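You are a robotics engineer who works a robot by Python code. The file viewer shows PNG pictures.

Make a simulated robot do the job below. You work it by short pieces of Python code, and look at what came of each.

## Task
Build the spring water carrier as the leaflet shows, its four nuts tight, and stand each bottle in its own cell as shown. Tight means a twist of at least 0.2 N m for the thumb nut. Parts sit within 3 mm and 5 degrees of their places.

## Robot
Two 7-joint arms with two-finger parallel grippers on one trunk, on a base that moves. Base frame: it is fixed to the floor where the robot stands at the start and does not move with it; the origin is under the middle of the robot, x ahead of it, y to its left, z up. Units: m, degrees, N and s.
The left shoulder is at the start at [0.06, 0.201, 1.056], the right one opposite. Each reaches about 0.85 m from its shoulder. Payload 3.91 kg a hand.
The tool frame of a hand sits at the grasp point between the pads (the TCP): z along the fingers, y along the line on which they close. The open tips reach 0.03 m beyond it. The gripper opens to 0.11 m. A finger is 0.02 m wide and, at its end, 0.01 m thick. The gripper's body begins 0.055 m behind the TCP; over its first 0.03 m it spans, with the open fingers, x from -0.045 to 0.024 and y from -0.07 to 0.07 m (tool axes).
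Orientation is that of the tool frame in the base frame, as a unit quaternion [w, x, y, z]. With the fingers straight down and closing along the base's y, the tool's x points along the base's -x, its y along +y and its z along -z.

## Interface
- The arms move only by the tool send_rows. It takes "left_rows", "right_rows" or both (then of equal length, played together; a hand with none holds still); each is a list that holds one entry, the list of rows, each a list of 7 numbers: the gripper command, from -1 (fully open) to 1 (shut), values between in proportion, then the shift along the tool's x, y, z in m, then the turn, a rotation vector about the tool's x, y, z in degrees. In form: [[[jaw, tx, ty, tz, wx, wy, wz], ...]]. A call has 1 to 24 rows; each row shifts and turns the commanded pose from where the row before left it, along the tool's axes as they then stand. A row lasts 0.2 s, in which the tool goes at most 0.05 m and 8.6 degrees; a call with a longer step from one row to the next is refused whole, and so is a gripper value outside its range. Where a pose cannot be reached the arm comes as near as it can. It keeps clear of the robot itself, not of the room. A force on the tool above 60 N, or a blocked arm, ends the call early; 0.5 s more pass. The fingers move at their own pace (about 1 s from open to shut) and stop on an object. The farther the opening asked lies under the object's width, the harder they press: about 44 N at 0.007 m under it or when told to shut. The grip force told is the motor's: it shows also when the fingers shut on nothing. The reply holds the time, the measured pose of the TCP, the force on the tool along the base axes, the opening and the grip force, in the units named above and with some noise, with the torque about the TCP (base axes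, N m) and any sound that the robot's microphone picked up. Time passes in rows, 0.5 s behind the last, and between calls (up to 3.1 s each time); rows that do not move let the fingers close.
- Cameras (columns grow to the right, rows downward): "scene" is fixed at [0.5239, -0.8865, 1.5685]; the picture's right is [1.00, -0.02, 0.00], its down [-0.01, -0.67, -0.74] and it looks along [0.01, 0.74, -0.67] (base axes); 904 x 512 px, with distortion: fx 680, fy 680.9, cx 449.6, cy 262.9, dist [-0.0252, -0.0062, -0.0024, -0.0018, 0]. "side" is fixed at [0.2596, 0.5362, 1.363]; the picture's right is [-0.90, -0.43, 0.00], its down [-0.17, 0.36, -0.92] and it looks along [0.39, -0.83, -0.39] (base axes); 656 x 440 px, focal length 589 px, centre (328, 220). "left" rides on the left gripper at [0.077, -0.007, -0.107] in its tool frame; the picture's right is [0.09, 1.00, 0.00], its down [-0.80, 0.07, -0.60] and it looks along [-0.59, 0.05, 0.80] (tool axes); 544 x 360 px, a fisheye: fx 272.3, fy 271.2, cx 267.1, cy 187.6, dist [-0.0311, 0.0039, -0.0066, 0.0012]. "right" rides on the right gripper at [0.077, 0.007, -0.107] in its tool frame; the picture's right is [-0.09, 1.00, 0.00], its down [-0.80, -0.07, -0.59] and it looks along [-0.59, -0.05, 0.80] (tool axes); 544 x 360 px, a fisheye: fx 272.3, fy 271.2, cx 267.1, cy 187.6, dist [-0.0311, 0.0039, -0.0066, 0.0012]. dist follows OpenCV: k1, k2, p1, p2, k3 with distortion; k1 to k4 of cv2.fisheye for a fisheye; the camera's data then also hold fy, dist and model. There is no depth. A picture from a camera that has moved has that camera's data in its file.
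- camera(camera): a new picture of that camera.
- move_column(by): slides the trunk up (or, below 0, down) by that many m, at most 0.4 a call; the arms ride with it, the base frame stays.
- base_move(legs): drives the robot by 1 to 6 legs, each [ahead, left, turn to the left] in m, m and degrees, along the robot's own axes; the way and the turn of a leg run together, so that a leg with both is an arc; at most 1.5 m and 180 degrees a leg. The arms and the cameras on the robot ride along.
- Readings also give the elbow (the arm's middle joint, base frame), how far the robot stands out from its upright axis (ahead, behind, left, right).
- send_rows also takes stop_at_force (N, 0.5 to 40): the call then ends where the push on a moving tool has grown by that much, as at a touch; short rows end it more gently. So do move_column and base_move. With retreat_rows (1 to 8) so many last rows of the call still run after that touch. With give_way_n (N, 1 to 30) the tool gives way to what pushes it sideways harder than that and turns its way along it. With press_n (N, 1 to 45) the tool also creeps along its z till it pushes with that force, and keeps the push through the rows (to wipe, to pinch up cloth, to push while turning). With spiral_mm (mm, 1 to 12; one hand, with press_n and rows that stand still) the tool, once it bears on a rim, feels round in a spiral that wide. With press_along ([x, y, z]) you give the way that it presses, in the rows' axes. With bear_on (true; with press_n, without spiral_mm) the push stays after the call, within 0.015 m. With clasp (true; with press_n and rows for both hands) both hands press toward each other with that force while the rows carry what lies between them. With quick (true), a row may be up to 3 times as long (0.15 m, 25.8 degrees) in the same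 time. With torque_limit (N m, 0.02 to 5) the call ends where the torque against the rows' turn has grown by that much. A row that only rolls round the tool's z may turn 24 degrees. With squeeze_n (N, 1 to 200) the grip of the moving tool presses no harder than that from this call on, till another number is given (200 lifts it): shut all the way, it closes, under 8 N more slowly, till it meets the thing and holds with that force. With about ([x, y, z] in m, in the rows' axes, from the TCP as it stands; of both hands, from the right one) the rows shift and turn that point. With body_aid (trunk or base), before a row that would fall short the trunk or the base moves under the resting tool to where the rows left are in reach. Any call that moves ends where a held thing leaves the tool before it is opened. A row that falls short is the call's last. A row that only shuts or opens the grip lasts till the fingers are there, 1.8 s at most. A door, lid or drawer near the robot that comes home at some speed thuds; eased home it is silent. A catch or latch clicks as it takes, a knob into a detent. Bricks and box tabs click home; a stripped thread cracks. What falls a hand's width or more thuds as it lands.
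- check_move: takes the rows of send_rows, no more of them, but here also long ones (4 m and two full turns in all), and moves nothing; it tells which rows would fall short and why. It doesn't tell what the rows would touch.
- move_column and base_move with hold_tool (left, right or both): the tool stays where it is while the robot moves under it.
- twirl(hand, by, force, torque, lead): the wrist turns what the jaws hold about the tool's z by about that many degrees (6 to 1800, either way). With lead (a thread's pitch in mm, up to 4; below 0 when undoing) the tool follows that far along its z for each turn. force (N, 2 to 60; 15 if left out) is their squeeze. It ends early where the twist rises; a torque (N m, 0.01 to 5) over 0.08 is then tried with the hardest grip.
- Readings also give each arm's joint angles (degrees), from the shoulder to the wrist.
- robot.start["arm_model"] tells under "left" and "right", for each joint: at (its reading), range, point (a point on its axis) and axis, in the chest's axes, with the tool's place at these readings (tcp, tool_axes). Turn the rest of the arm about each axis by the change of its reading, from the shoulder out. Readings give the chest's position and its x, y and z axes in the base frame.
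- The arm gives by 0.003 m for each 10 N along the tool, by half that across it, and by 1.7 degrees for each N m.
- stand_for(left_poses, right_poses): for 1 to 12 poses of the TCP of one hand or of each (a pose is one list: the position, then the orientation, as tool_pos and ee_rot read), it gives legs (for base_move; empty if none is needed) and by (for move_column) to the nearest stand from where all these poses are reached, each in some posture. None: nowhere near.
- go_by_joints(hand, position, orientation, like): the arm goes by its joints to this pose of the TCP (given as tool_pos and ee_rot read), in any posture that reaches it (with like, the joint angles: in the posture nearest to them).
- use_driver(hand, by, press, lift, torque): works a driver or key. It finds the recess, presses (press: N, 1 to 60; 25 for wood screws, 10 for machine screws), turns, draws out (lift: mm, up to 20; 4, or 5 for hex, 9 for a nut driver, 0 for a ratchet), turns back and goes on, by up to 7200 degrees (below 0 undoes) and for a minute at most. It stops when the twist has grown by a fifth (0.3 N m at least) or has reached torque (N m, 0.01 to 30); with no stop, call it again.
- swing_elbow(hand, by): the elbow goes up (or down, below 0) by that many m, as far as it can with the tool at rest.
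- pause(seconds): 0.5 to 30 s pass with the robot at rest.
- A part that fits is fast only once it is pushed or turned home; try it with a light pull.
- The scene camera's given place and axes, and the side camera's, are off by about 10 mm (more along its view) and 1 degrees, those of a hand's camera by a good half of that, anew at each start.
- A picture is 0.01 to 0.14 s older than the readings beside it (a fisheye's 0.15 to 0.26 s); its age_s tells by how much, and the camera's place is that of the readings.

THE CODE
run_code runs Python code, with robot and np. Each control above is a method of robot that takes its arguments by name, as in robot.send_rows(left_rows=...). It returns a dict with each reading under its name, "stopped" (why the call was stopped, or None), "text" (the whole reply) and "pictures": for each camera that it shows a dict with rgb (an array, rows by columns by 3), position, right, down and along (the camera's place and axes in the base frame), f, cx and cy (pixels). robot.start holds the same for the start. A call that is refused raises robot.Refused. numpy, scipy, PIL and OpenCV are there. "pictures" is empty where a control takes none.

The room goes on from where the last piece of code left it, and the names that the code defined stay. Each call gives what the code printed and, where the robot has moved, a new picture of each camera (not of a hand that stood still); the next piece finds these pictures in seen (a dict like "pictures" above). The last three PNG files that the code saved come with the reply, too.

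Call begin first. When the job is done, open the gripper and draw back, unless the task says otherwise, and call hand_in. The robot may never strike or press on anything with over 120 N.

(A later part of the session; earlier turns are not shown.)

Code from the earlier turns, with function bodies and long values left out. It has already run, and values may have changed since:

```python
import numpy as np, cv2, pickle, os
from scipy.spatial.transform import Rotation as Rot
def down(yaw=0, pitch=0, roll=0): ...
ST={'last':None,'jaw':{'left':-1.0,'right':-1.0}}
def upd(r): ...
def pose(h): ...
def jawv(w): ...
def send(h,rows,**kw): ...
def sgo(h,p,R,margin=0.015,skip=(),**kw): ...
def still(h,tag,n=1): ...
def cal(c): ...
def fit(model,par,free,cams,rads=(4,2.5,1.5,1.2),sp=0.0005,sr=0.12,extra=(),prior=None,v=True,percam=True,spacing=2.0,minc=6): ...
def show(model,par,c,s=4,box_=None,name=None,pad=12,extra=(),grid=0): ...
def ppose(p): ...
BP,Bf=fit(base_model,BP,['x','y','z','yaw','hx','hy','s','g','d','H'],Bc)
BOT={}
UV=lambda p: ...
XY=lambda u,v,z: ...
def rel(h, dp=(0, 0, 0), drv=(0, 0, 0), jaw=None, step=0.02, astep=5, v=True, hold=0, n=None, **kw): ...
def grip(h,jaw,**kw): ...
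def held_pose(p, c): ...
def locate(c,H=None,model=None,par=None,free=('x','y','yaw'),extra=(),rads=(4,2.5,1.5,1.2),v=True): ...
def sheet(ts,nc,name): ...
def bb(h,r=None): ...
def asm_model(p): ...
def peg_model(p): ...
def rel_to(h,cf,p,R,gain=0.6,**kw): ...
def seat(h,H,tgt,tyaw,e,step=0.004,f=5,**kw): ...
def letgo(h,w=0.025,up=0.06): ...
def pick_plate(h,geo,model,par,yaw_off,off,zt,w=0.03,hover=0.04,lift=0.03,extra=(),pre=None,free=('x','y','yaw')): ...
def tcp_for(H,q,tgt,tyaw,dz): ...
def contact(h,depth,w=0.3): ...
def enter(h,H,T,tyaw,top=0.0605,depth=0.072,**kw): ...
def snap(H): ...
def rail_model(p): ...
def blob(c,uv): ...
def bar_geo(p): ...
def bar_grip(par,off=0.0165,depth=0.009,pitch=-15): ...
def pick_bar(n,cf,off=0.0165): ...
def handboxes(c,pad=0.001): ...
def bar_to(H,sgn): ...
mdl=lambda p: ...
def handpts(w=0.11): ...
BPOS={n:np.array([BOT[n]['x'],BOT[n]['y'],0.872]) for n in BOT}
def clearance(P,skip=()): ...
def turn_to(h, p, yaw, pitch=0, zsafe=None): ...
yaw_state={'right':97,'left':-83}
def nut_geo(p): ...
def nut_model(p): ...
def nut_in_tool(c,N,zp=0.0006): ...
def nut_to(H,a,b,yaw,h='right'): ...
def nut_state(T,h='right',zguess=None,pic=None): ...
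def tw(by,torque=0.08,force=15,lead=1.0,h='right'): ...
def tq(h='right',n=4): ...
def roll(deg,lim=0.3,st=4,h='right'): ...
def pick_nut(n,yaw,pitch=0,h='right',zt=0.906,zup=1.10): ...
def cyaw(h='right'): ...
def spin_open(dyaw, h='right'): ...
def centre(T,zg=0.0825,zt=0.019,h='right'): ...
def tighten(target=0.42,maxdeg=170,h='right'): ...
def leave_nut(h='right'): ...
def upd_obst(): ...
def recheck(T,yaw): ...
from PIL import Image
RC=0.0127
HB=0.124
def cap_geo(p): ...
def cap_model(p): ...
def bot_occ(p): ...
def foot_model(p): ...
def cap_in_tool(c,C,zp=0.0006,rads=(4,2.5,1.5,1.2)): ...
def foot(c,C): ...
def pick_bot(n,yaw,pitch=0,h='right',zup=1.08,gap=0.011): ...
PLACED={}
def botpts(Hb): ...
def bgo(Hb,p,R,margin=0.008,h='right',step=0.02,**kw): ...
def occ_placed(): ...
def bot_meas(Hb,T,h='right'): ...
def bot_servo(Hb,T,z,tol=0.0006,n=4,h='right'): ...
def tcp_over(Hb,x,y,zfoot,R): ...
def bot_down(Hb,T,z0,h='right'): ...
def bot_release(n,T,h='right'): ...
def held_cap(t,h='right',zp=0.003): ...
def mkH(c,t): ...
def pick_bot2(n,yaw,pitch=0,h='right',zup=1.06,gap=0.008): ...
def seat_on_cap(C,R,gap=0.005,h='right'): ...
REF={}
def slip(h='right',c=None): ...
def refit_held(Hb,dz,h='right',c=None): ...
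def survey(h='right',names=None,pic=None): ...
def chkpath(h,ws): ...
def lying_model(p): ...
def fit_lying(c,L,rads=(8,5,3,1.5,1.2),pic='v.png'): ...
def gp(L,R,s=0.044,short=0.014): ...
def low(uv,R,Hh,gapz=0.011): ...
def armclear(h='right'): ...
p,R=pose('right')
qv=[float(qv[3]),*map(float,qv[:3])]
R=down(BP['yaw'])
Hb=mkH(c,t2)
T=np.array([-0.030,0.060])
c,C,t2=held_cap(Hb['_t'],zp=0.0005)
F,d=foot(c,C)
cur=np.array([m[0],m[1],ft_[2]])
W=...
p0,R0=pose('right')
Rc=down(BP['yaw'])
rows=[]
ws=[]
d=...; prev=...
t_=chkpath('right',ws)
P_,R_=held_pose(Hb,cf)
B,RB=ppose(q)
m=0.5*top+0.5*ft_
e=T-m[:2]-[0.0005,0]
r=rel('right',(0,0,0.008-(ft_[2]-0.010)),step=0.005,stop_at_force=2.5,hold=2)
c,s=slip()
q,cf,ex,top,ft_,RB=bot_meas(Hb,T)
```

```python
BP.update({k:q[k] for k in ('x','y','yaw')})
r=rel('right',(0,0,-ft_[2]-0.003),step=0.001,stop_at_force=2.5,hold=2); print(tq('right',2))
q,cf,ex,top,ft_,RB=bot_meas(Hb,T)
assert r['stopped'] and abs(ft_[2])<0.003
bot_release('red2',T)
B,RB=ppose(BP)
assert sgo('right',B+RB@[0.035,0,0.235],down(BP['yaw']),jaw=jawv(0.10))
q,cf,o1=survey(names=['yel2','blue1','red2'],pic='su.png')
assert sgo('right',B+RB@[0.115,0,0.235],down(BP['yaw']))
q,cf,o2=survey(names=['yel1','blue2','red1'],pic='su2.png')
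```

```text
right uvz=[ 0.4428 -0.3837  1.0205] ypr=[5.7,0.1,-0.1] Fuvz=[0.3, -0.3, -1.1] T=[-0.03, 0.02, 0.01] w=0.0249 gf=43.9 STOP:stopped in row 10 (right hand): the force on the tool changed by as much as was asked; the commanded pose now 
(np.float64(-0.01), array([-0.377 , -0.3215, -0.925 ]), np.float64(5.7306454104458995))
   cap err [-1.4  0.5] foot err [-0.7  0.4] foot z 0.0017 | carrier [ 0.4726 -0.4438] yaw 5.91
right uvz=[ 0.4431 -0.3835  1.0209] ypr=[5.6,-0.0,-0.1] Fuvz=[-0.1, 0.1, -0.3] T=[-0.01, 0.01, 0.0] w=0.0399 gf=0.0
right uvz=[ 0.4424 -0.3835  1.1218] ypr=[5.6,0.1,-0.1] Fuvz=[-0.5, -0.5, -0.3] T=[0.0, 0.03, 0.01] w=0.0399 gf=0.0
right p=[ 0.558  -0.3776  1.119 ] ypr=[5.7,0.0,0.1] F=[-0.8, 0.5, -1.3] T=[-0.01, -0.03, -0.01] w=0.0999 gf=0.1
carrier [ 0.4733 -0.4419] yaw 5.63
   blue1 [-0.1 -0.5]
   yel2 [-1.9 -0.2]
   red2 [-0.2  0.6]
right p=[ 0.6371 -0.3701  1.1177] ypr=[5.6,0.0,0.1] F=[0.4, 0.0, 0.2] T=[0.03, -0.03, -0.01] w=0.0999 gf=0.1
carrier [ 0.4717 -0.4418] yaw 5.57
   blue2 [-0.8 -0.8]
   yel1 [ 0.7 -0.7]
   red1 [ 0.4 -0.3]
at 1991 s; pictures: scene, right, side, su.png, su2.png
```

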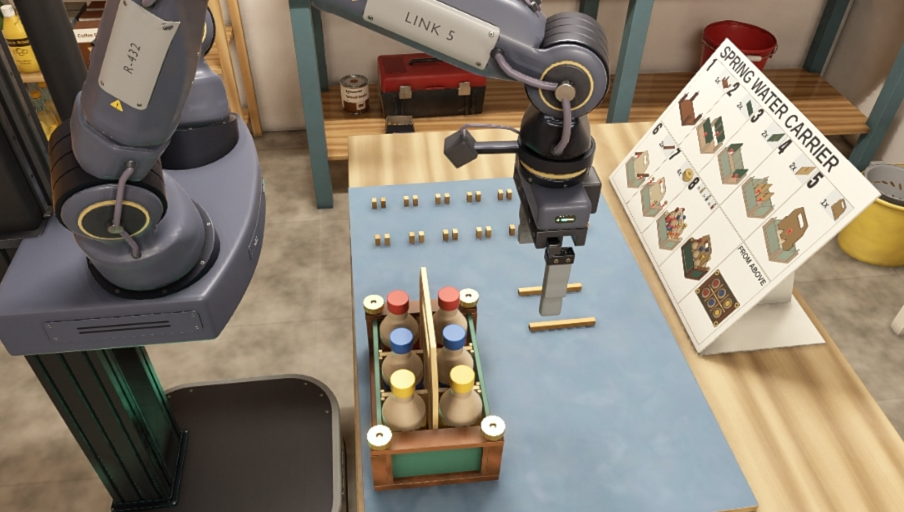

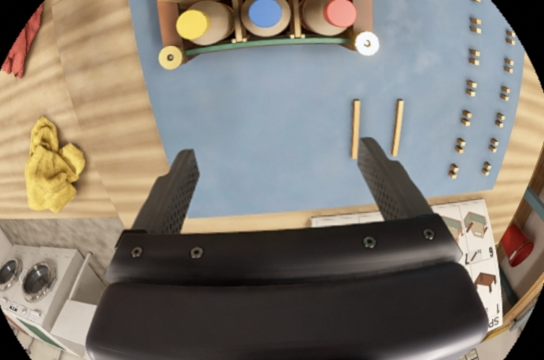

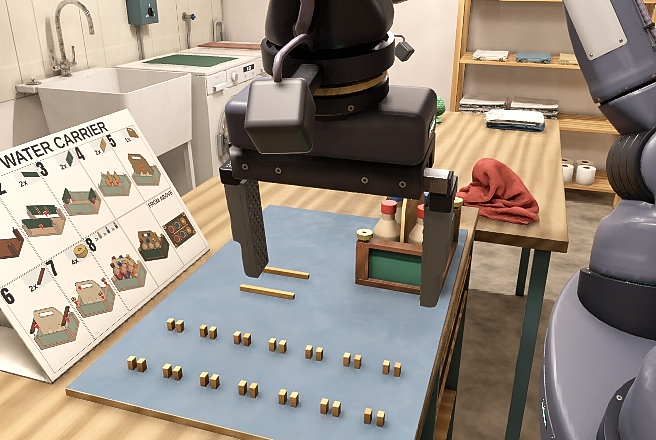

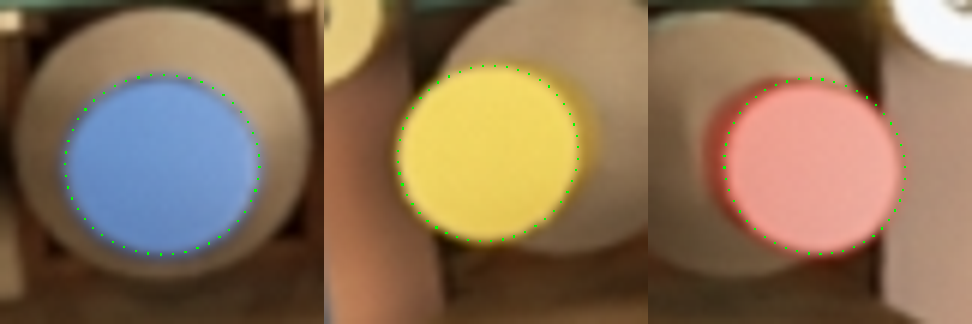

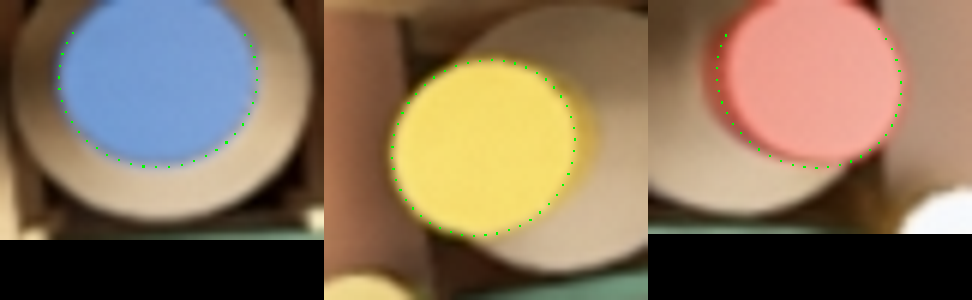

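```python
BP.update({k:q[k] for k in ('x','y','yaw')}); B,RB=ppose(BP); R=down(BP['yaw']); T=np.array([-0.030,-0.060]); ZC=B[2]+HB
P=B+RB@[T[0]-0.0018,T[1],HB]; C=dict(x=P[0],y=P[1],z=ZC,yaw=0,r=RC)
assert sgo('right',[P[0],P[1],1.12],R,jaw=jawv(0.040))
assert sgo('right',P+[0,0,0.045],R,margin=0.005,step=0.015)
c=cal(still('right','bot')); C,t=cap_in_tool(c,C); print(t,C['z']); C['z']=ZC
r=rel_to('right',c,ppose(C)[0]+[0,0,0.012],R,step=0.005,stop_at_force=2,hold=2); assert not r['stopped']
for i in range(4):
    c=cal(still('right','bot')); C['z']=ZC; C,t=cap_in_tool(c,C); print('   cap in tool',t)
    if abs(t[0])<0.0008 and abs(t[1])<0.0006: break
    if i<3: rel('right',UV(c['eR']@[t[0]*0.7,t[1]*0.7,0]),hold=2,v=False)
grip('right',1.0,squeeze_n=25)
c=cal(still('right','bot')); C['z']=ZC; C,t=cap_in_tool(c,C); Hb=mkH(c,t); PLACED.pop('yel2')
bot_meas(Hb,T)
r=rel('right',(0,0,0.003),step=0.001,stop_at_force=10,hold=2); print(r['right_mean force'])
q,cf,ex,top,ft_=bot_servo(Hb,T,None,tol=0.0005,n=5)
r=rel('right',(0,0,-ft_[2]-0.003),step=0.001,stop_at_force=2.5,hold=2); print(tq('right',2))
q,cf,ex,top,ft_,RB=bot_meas(Hb,T)
assert abs(ft_[2])<0.002
bot_release('yel2',T)
B,RB=ppose(BP)
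assert sgo('right',B+RB@[0.035,0,0.235],down(BP['yaw']),jaw=jawv(0.10))
q,cf,o1=survey(names=['yel2','blue1','red2'],pic='su.png')
```

```text
right p=[ 0.4968 -0.4455  1.1202] ypr=[6.1,0.2,-0.0] F=[0.5, -0.3, 0.1] T=[-0.04, -0.01, 0.0] w=0.0399 gf=0.1
right p=[ 0.4975 -0.4428  1.0536] ypr=[5.6,0.0,0.1] F=[0.2, -0.5, 0.2] T=[0.0, 0.03, 0.03] w=0.0399 gf=0.0
[-0.0001 -0.002   0.045 ] 1.0079591248503432
   move [  0.1  -1.9 -33.1] [-0.09 -0.03 -0.07]
right uvz=[ 0.4397 -0.5042  1.0205] ypr=[5.6,0.0,0.1] Fuvz=[0.2, -0.2, 0.0] T=[-0.02, -0.01, 0.0] w=0.0399 gf=0.0
   cap in tool [-0.0007  0.0012  0.0126]
   cap in tool [ 0.0003 -0.0001  0.0124]
right uvz=[ 0.4402 -0.5025  1.02  ] ypr=[5.5,-0.2,0.1] Fuvz=[-0.0, 0.0, 0.0] T=[0.01, -0.04, 0.02] w=0.0254 gf=21.7
   cap err [-1.9  0.1] foot err [-1.9  0.3] foot z 0.0003 | carrier [ 0.4723 -0.4433] yaw 5.33
right uvz=[ 0.4393 -0.5028  1.0227] ypr=[5.5,-0.2,0.1] Fuvz=[0.4, -0.2, -1.2] T=[0.0, 0.01, -0.02] w=0.0253 gf=22.0
[0.41, -0.11, -1.2]
   cap err [-2.3  0.2] foot err [-2.2  0.2] foot z 0.0026 | carrier [ 0.4725 -0.4429] yaw 5.39
   cap err [-0.2 -0.2] foot err [-0.1 -0.1] foot z 0.0018 | carrier [ 0.4727 -0.4428] yaw 5.43
right uvz=[ 0.4403 -0.5022  1.0205] ypr=[5.5,-0.3,0.1] Fuvz=[-1.0, 0.4, 0.5] T=[-0.01, 0.02, 0.0] w=0.0253 gf=21.6 STOP:stopped in row 5 (right hand): the force on the tool changed by as much as was asked; the commanded pose now l
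(np.float64(-0.01), array([-0.3779, -0.2055,  0.    ]), np.float64(5.5020556136760925))
   cap err [ 0.1 -0.1] foot err [-0.1 -0.2] foot z 0.0005 | carrier [ 0.4719 -0.4419] yaw 5.46
right uvz=[ 0.4405 -0.5023  1.0209] ypr=[5.5,-0.3,0.1] Fuvz=[-0.2, -0.0, -0.5] T=[-0.04, 0.01, -0.02] w=0.0402 gf=0.1
right uvz=[ 0.4425 -0.5027  1.1203] ypr=[5.6,-0.3,0.1] Fuvz=[-0.1, -0.2, -0.4] T=[-0.01, 0.0, -0.02] w=0.0402 gf=0.0
right p=[ 0.5564 -0.3787  1.1186] ypr=[5.5,-0.0,-0.2] F=[0.0, -0.6, 0.0] T=[-0.04, 0.01, 0.01] w=0.1 gf=0.1
carrier [ 0.472  -0.4428] yaw 5.74
   blue1 [-0.  -0.4]
   red2 [-0.2  0.6]
   yel2 [-0.7 -0.2]
at 2015 s; pictures: scene, right, side, su.png
```

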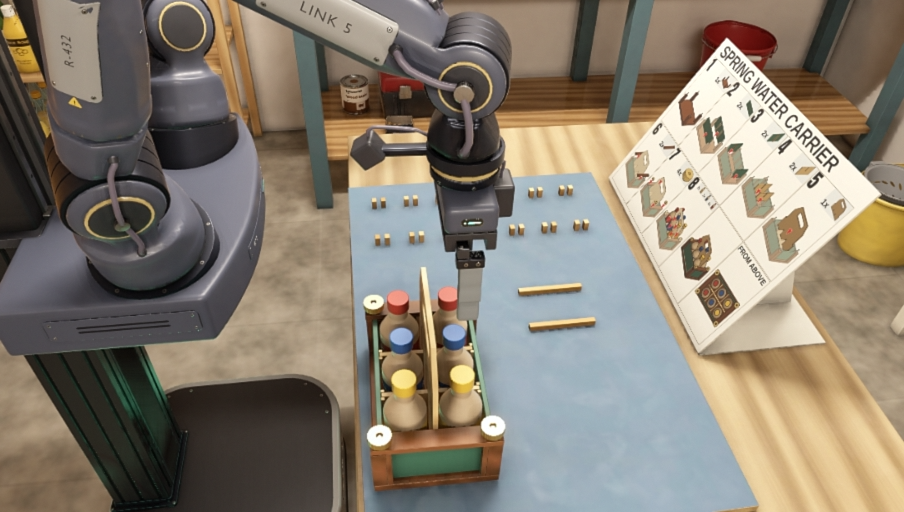

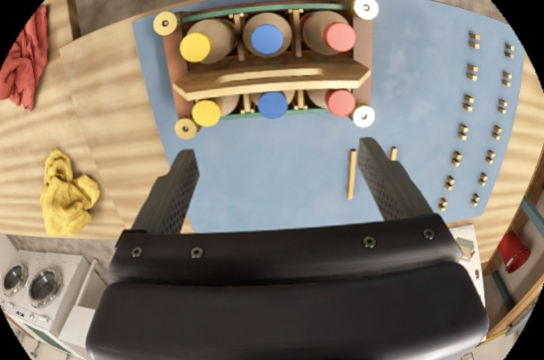

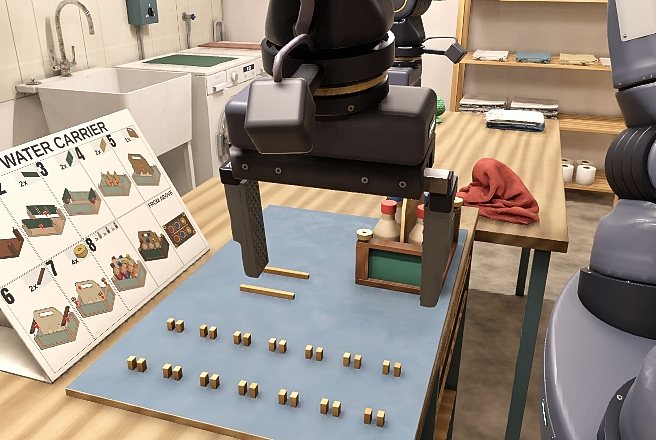

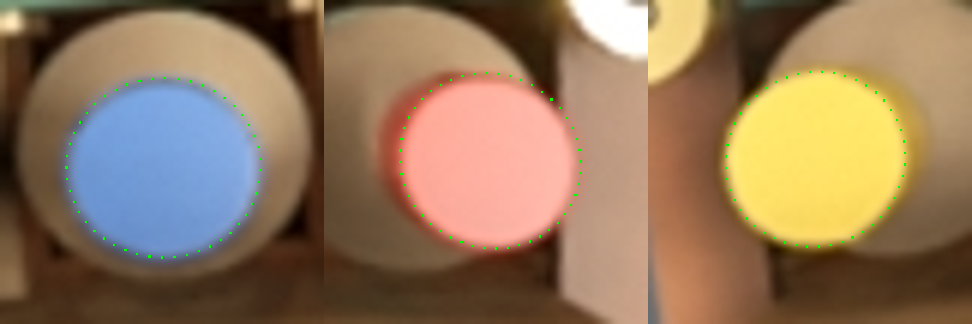

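```python
assert sgo('right',B+RB@[0.045,0,0.32],down(BP['yaw']),jaw=-1.0)
c=cal(still('right','fin')); q,(cf,)=fit(asm_model,BP,['x','y','yaw'],[c],rads=(4,2.5,1.5,1.2),v=False,extra=occ_placed())
a=np.array(show(asm_model,q,cf,5,(180,0,370,130),extra=occ_placed()))
Image.fromarray(a).rotate(180).save('f1.png')
assert sgo('right',XY(0.66,-0.30,1.13),down(7,10))
assert sgo('right',XY(0.76,-0.36,1.06),down(7,25),margin=0.03)
c=cal(still('right','lf')); Image.fromarray(c['rgb'][40:250,120:440]).resize((1600,1050),Image.LANCZOS).rotate(180).save('f2.png')
assert sgo('right',XY(0.62,-0.28,1.18),down(7,10))
assert sgo('right',XY(0.45,-0.22,1.27),down(7))
r=upd(robot.pause(seconds=3)); print(bb('right'),bb('left'))
```

```text
right p=[ 0.567  -0.3776  1.2028] ypr=[5.5,-0.0,-0.2] F=[0.1, -0.4, 0.4] T=[-0.01, -0.03, 0.0] w=0.1101 gf=0.1
right p=[ 0.693  -0.2177  1.131 ] ypr=[6.9,10.1,0.2] F=[1.4, 0.3, 0.2] T=[0.01, 0.01, 0.01] w=0.1101 gf=0.1
right p=[ 0.7982 -0.2655  1.0619] ypr=[7.1,25.2,-0.1] F=[-0.7, 0.0, 0.0] T=[-0.01, -0.03, 0.01] w=0.1101 gf=0.0
right p=[ 0.6496 -0.2031  1.1819] ypr=[6.7,9.8,0.2] F=[0.4, 1.0, 0.4] T=[0.04, 0.01, 0.02] w=0.1101 gf=0.0
right p=[ 0.4747 -0.161   1.2689] ypr=[7.2,0.3,-0.0] F=[-0.8, -0.3, -0.1] T=[0.01, -0.04, 0.01] w=0.1101 gf=0.0
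right uvz=[ 0.4517 -0.2176  1.2688] ypr=[7.2,0.3,-0.0] Fuvz=[0.0, -0.1, 0.0] T=[0.01, -0.01, 0.0] w=0.1101 gf=0.0 left uvz=[0.421  0.1812 1.2   ] ypr=[-83.3,9.9,0.1] Fuvz=[-0.2, -0.0, 0.2] T=[-0.01, -0.03, -0.03] w=0.1099 gf=0.1
at 2030 s; pictures: scene, right, side, f1.png, f2.png
```

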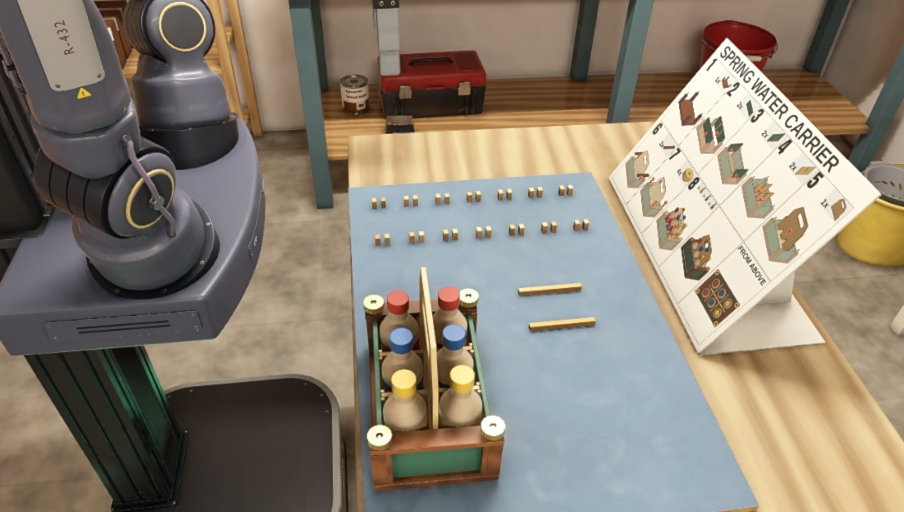

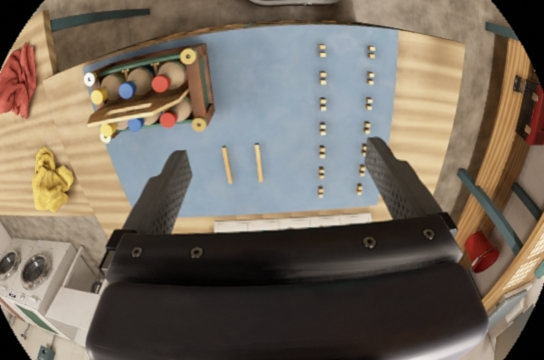

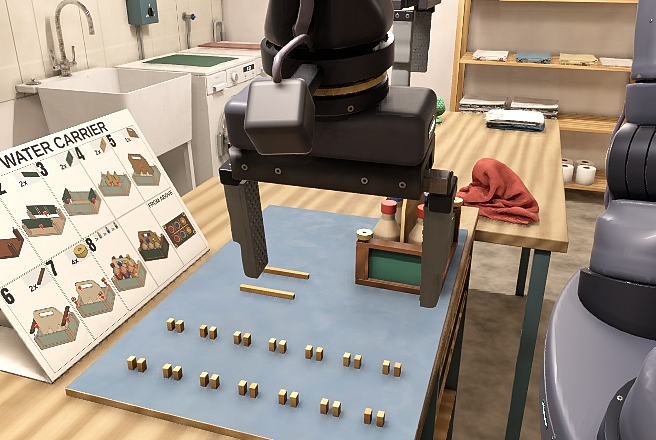

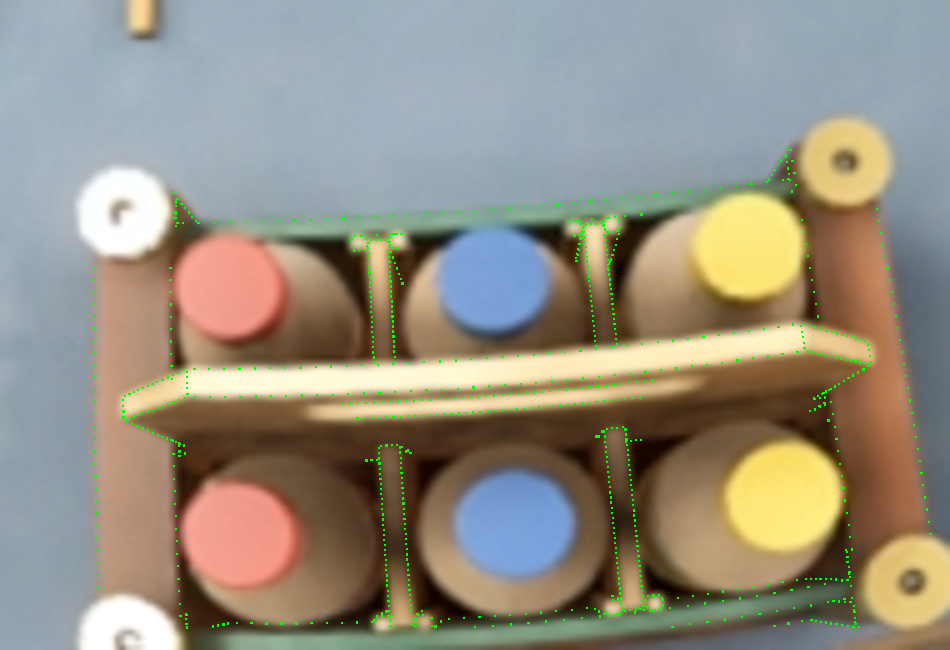

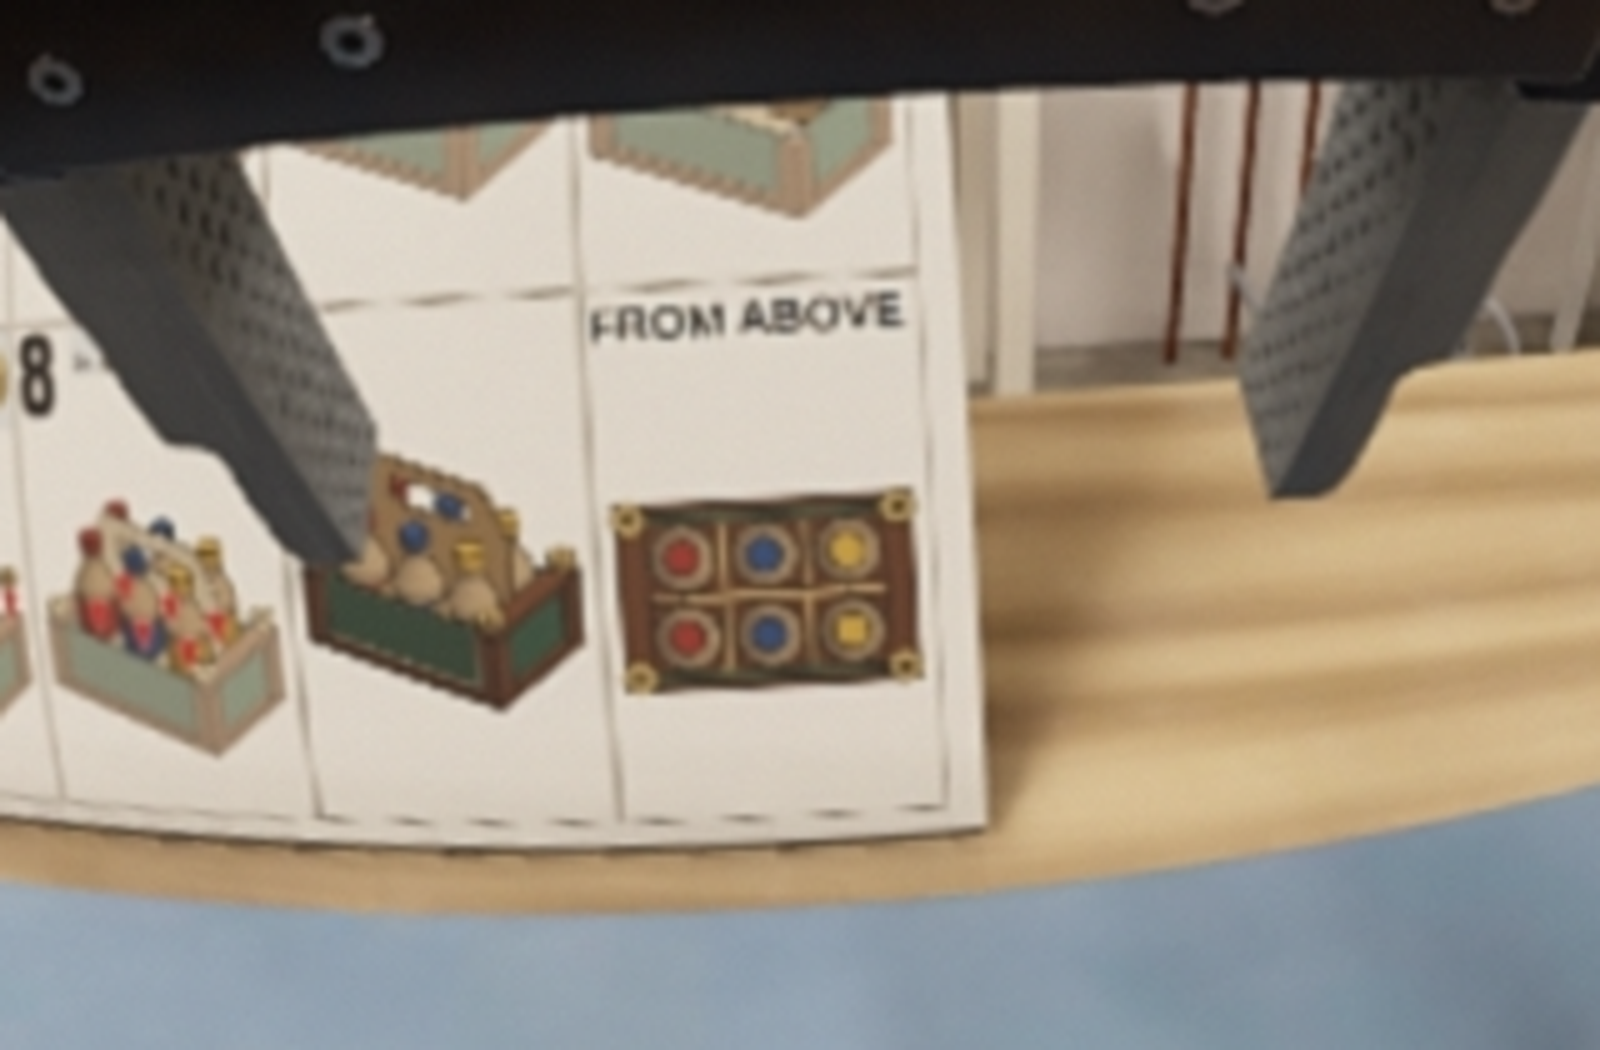

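Request:
hand_in()

```text
Handed in.
```

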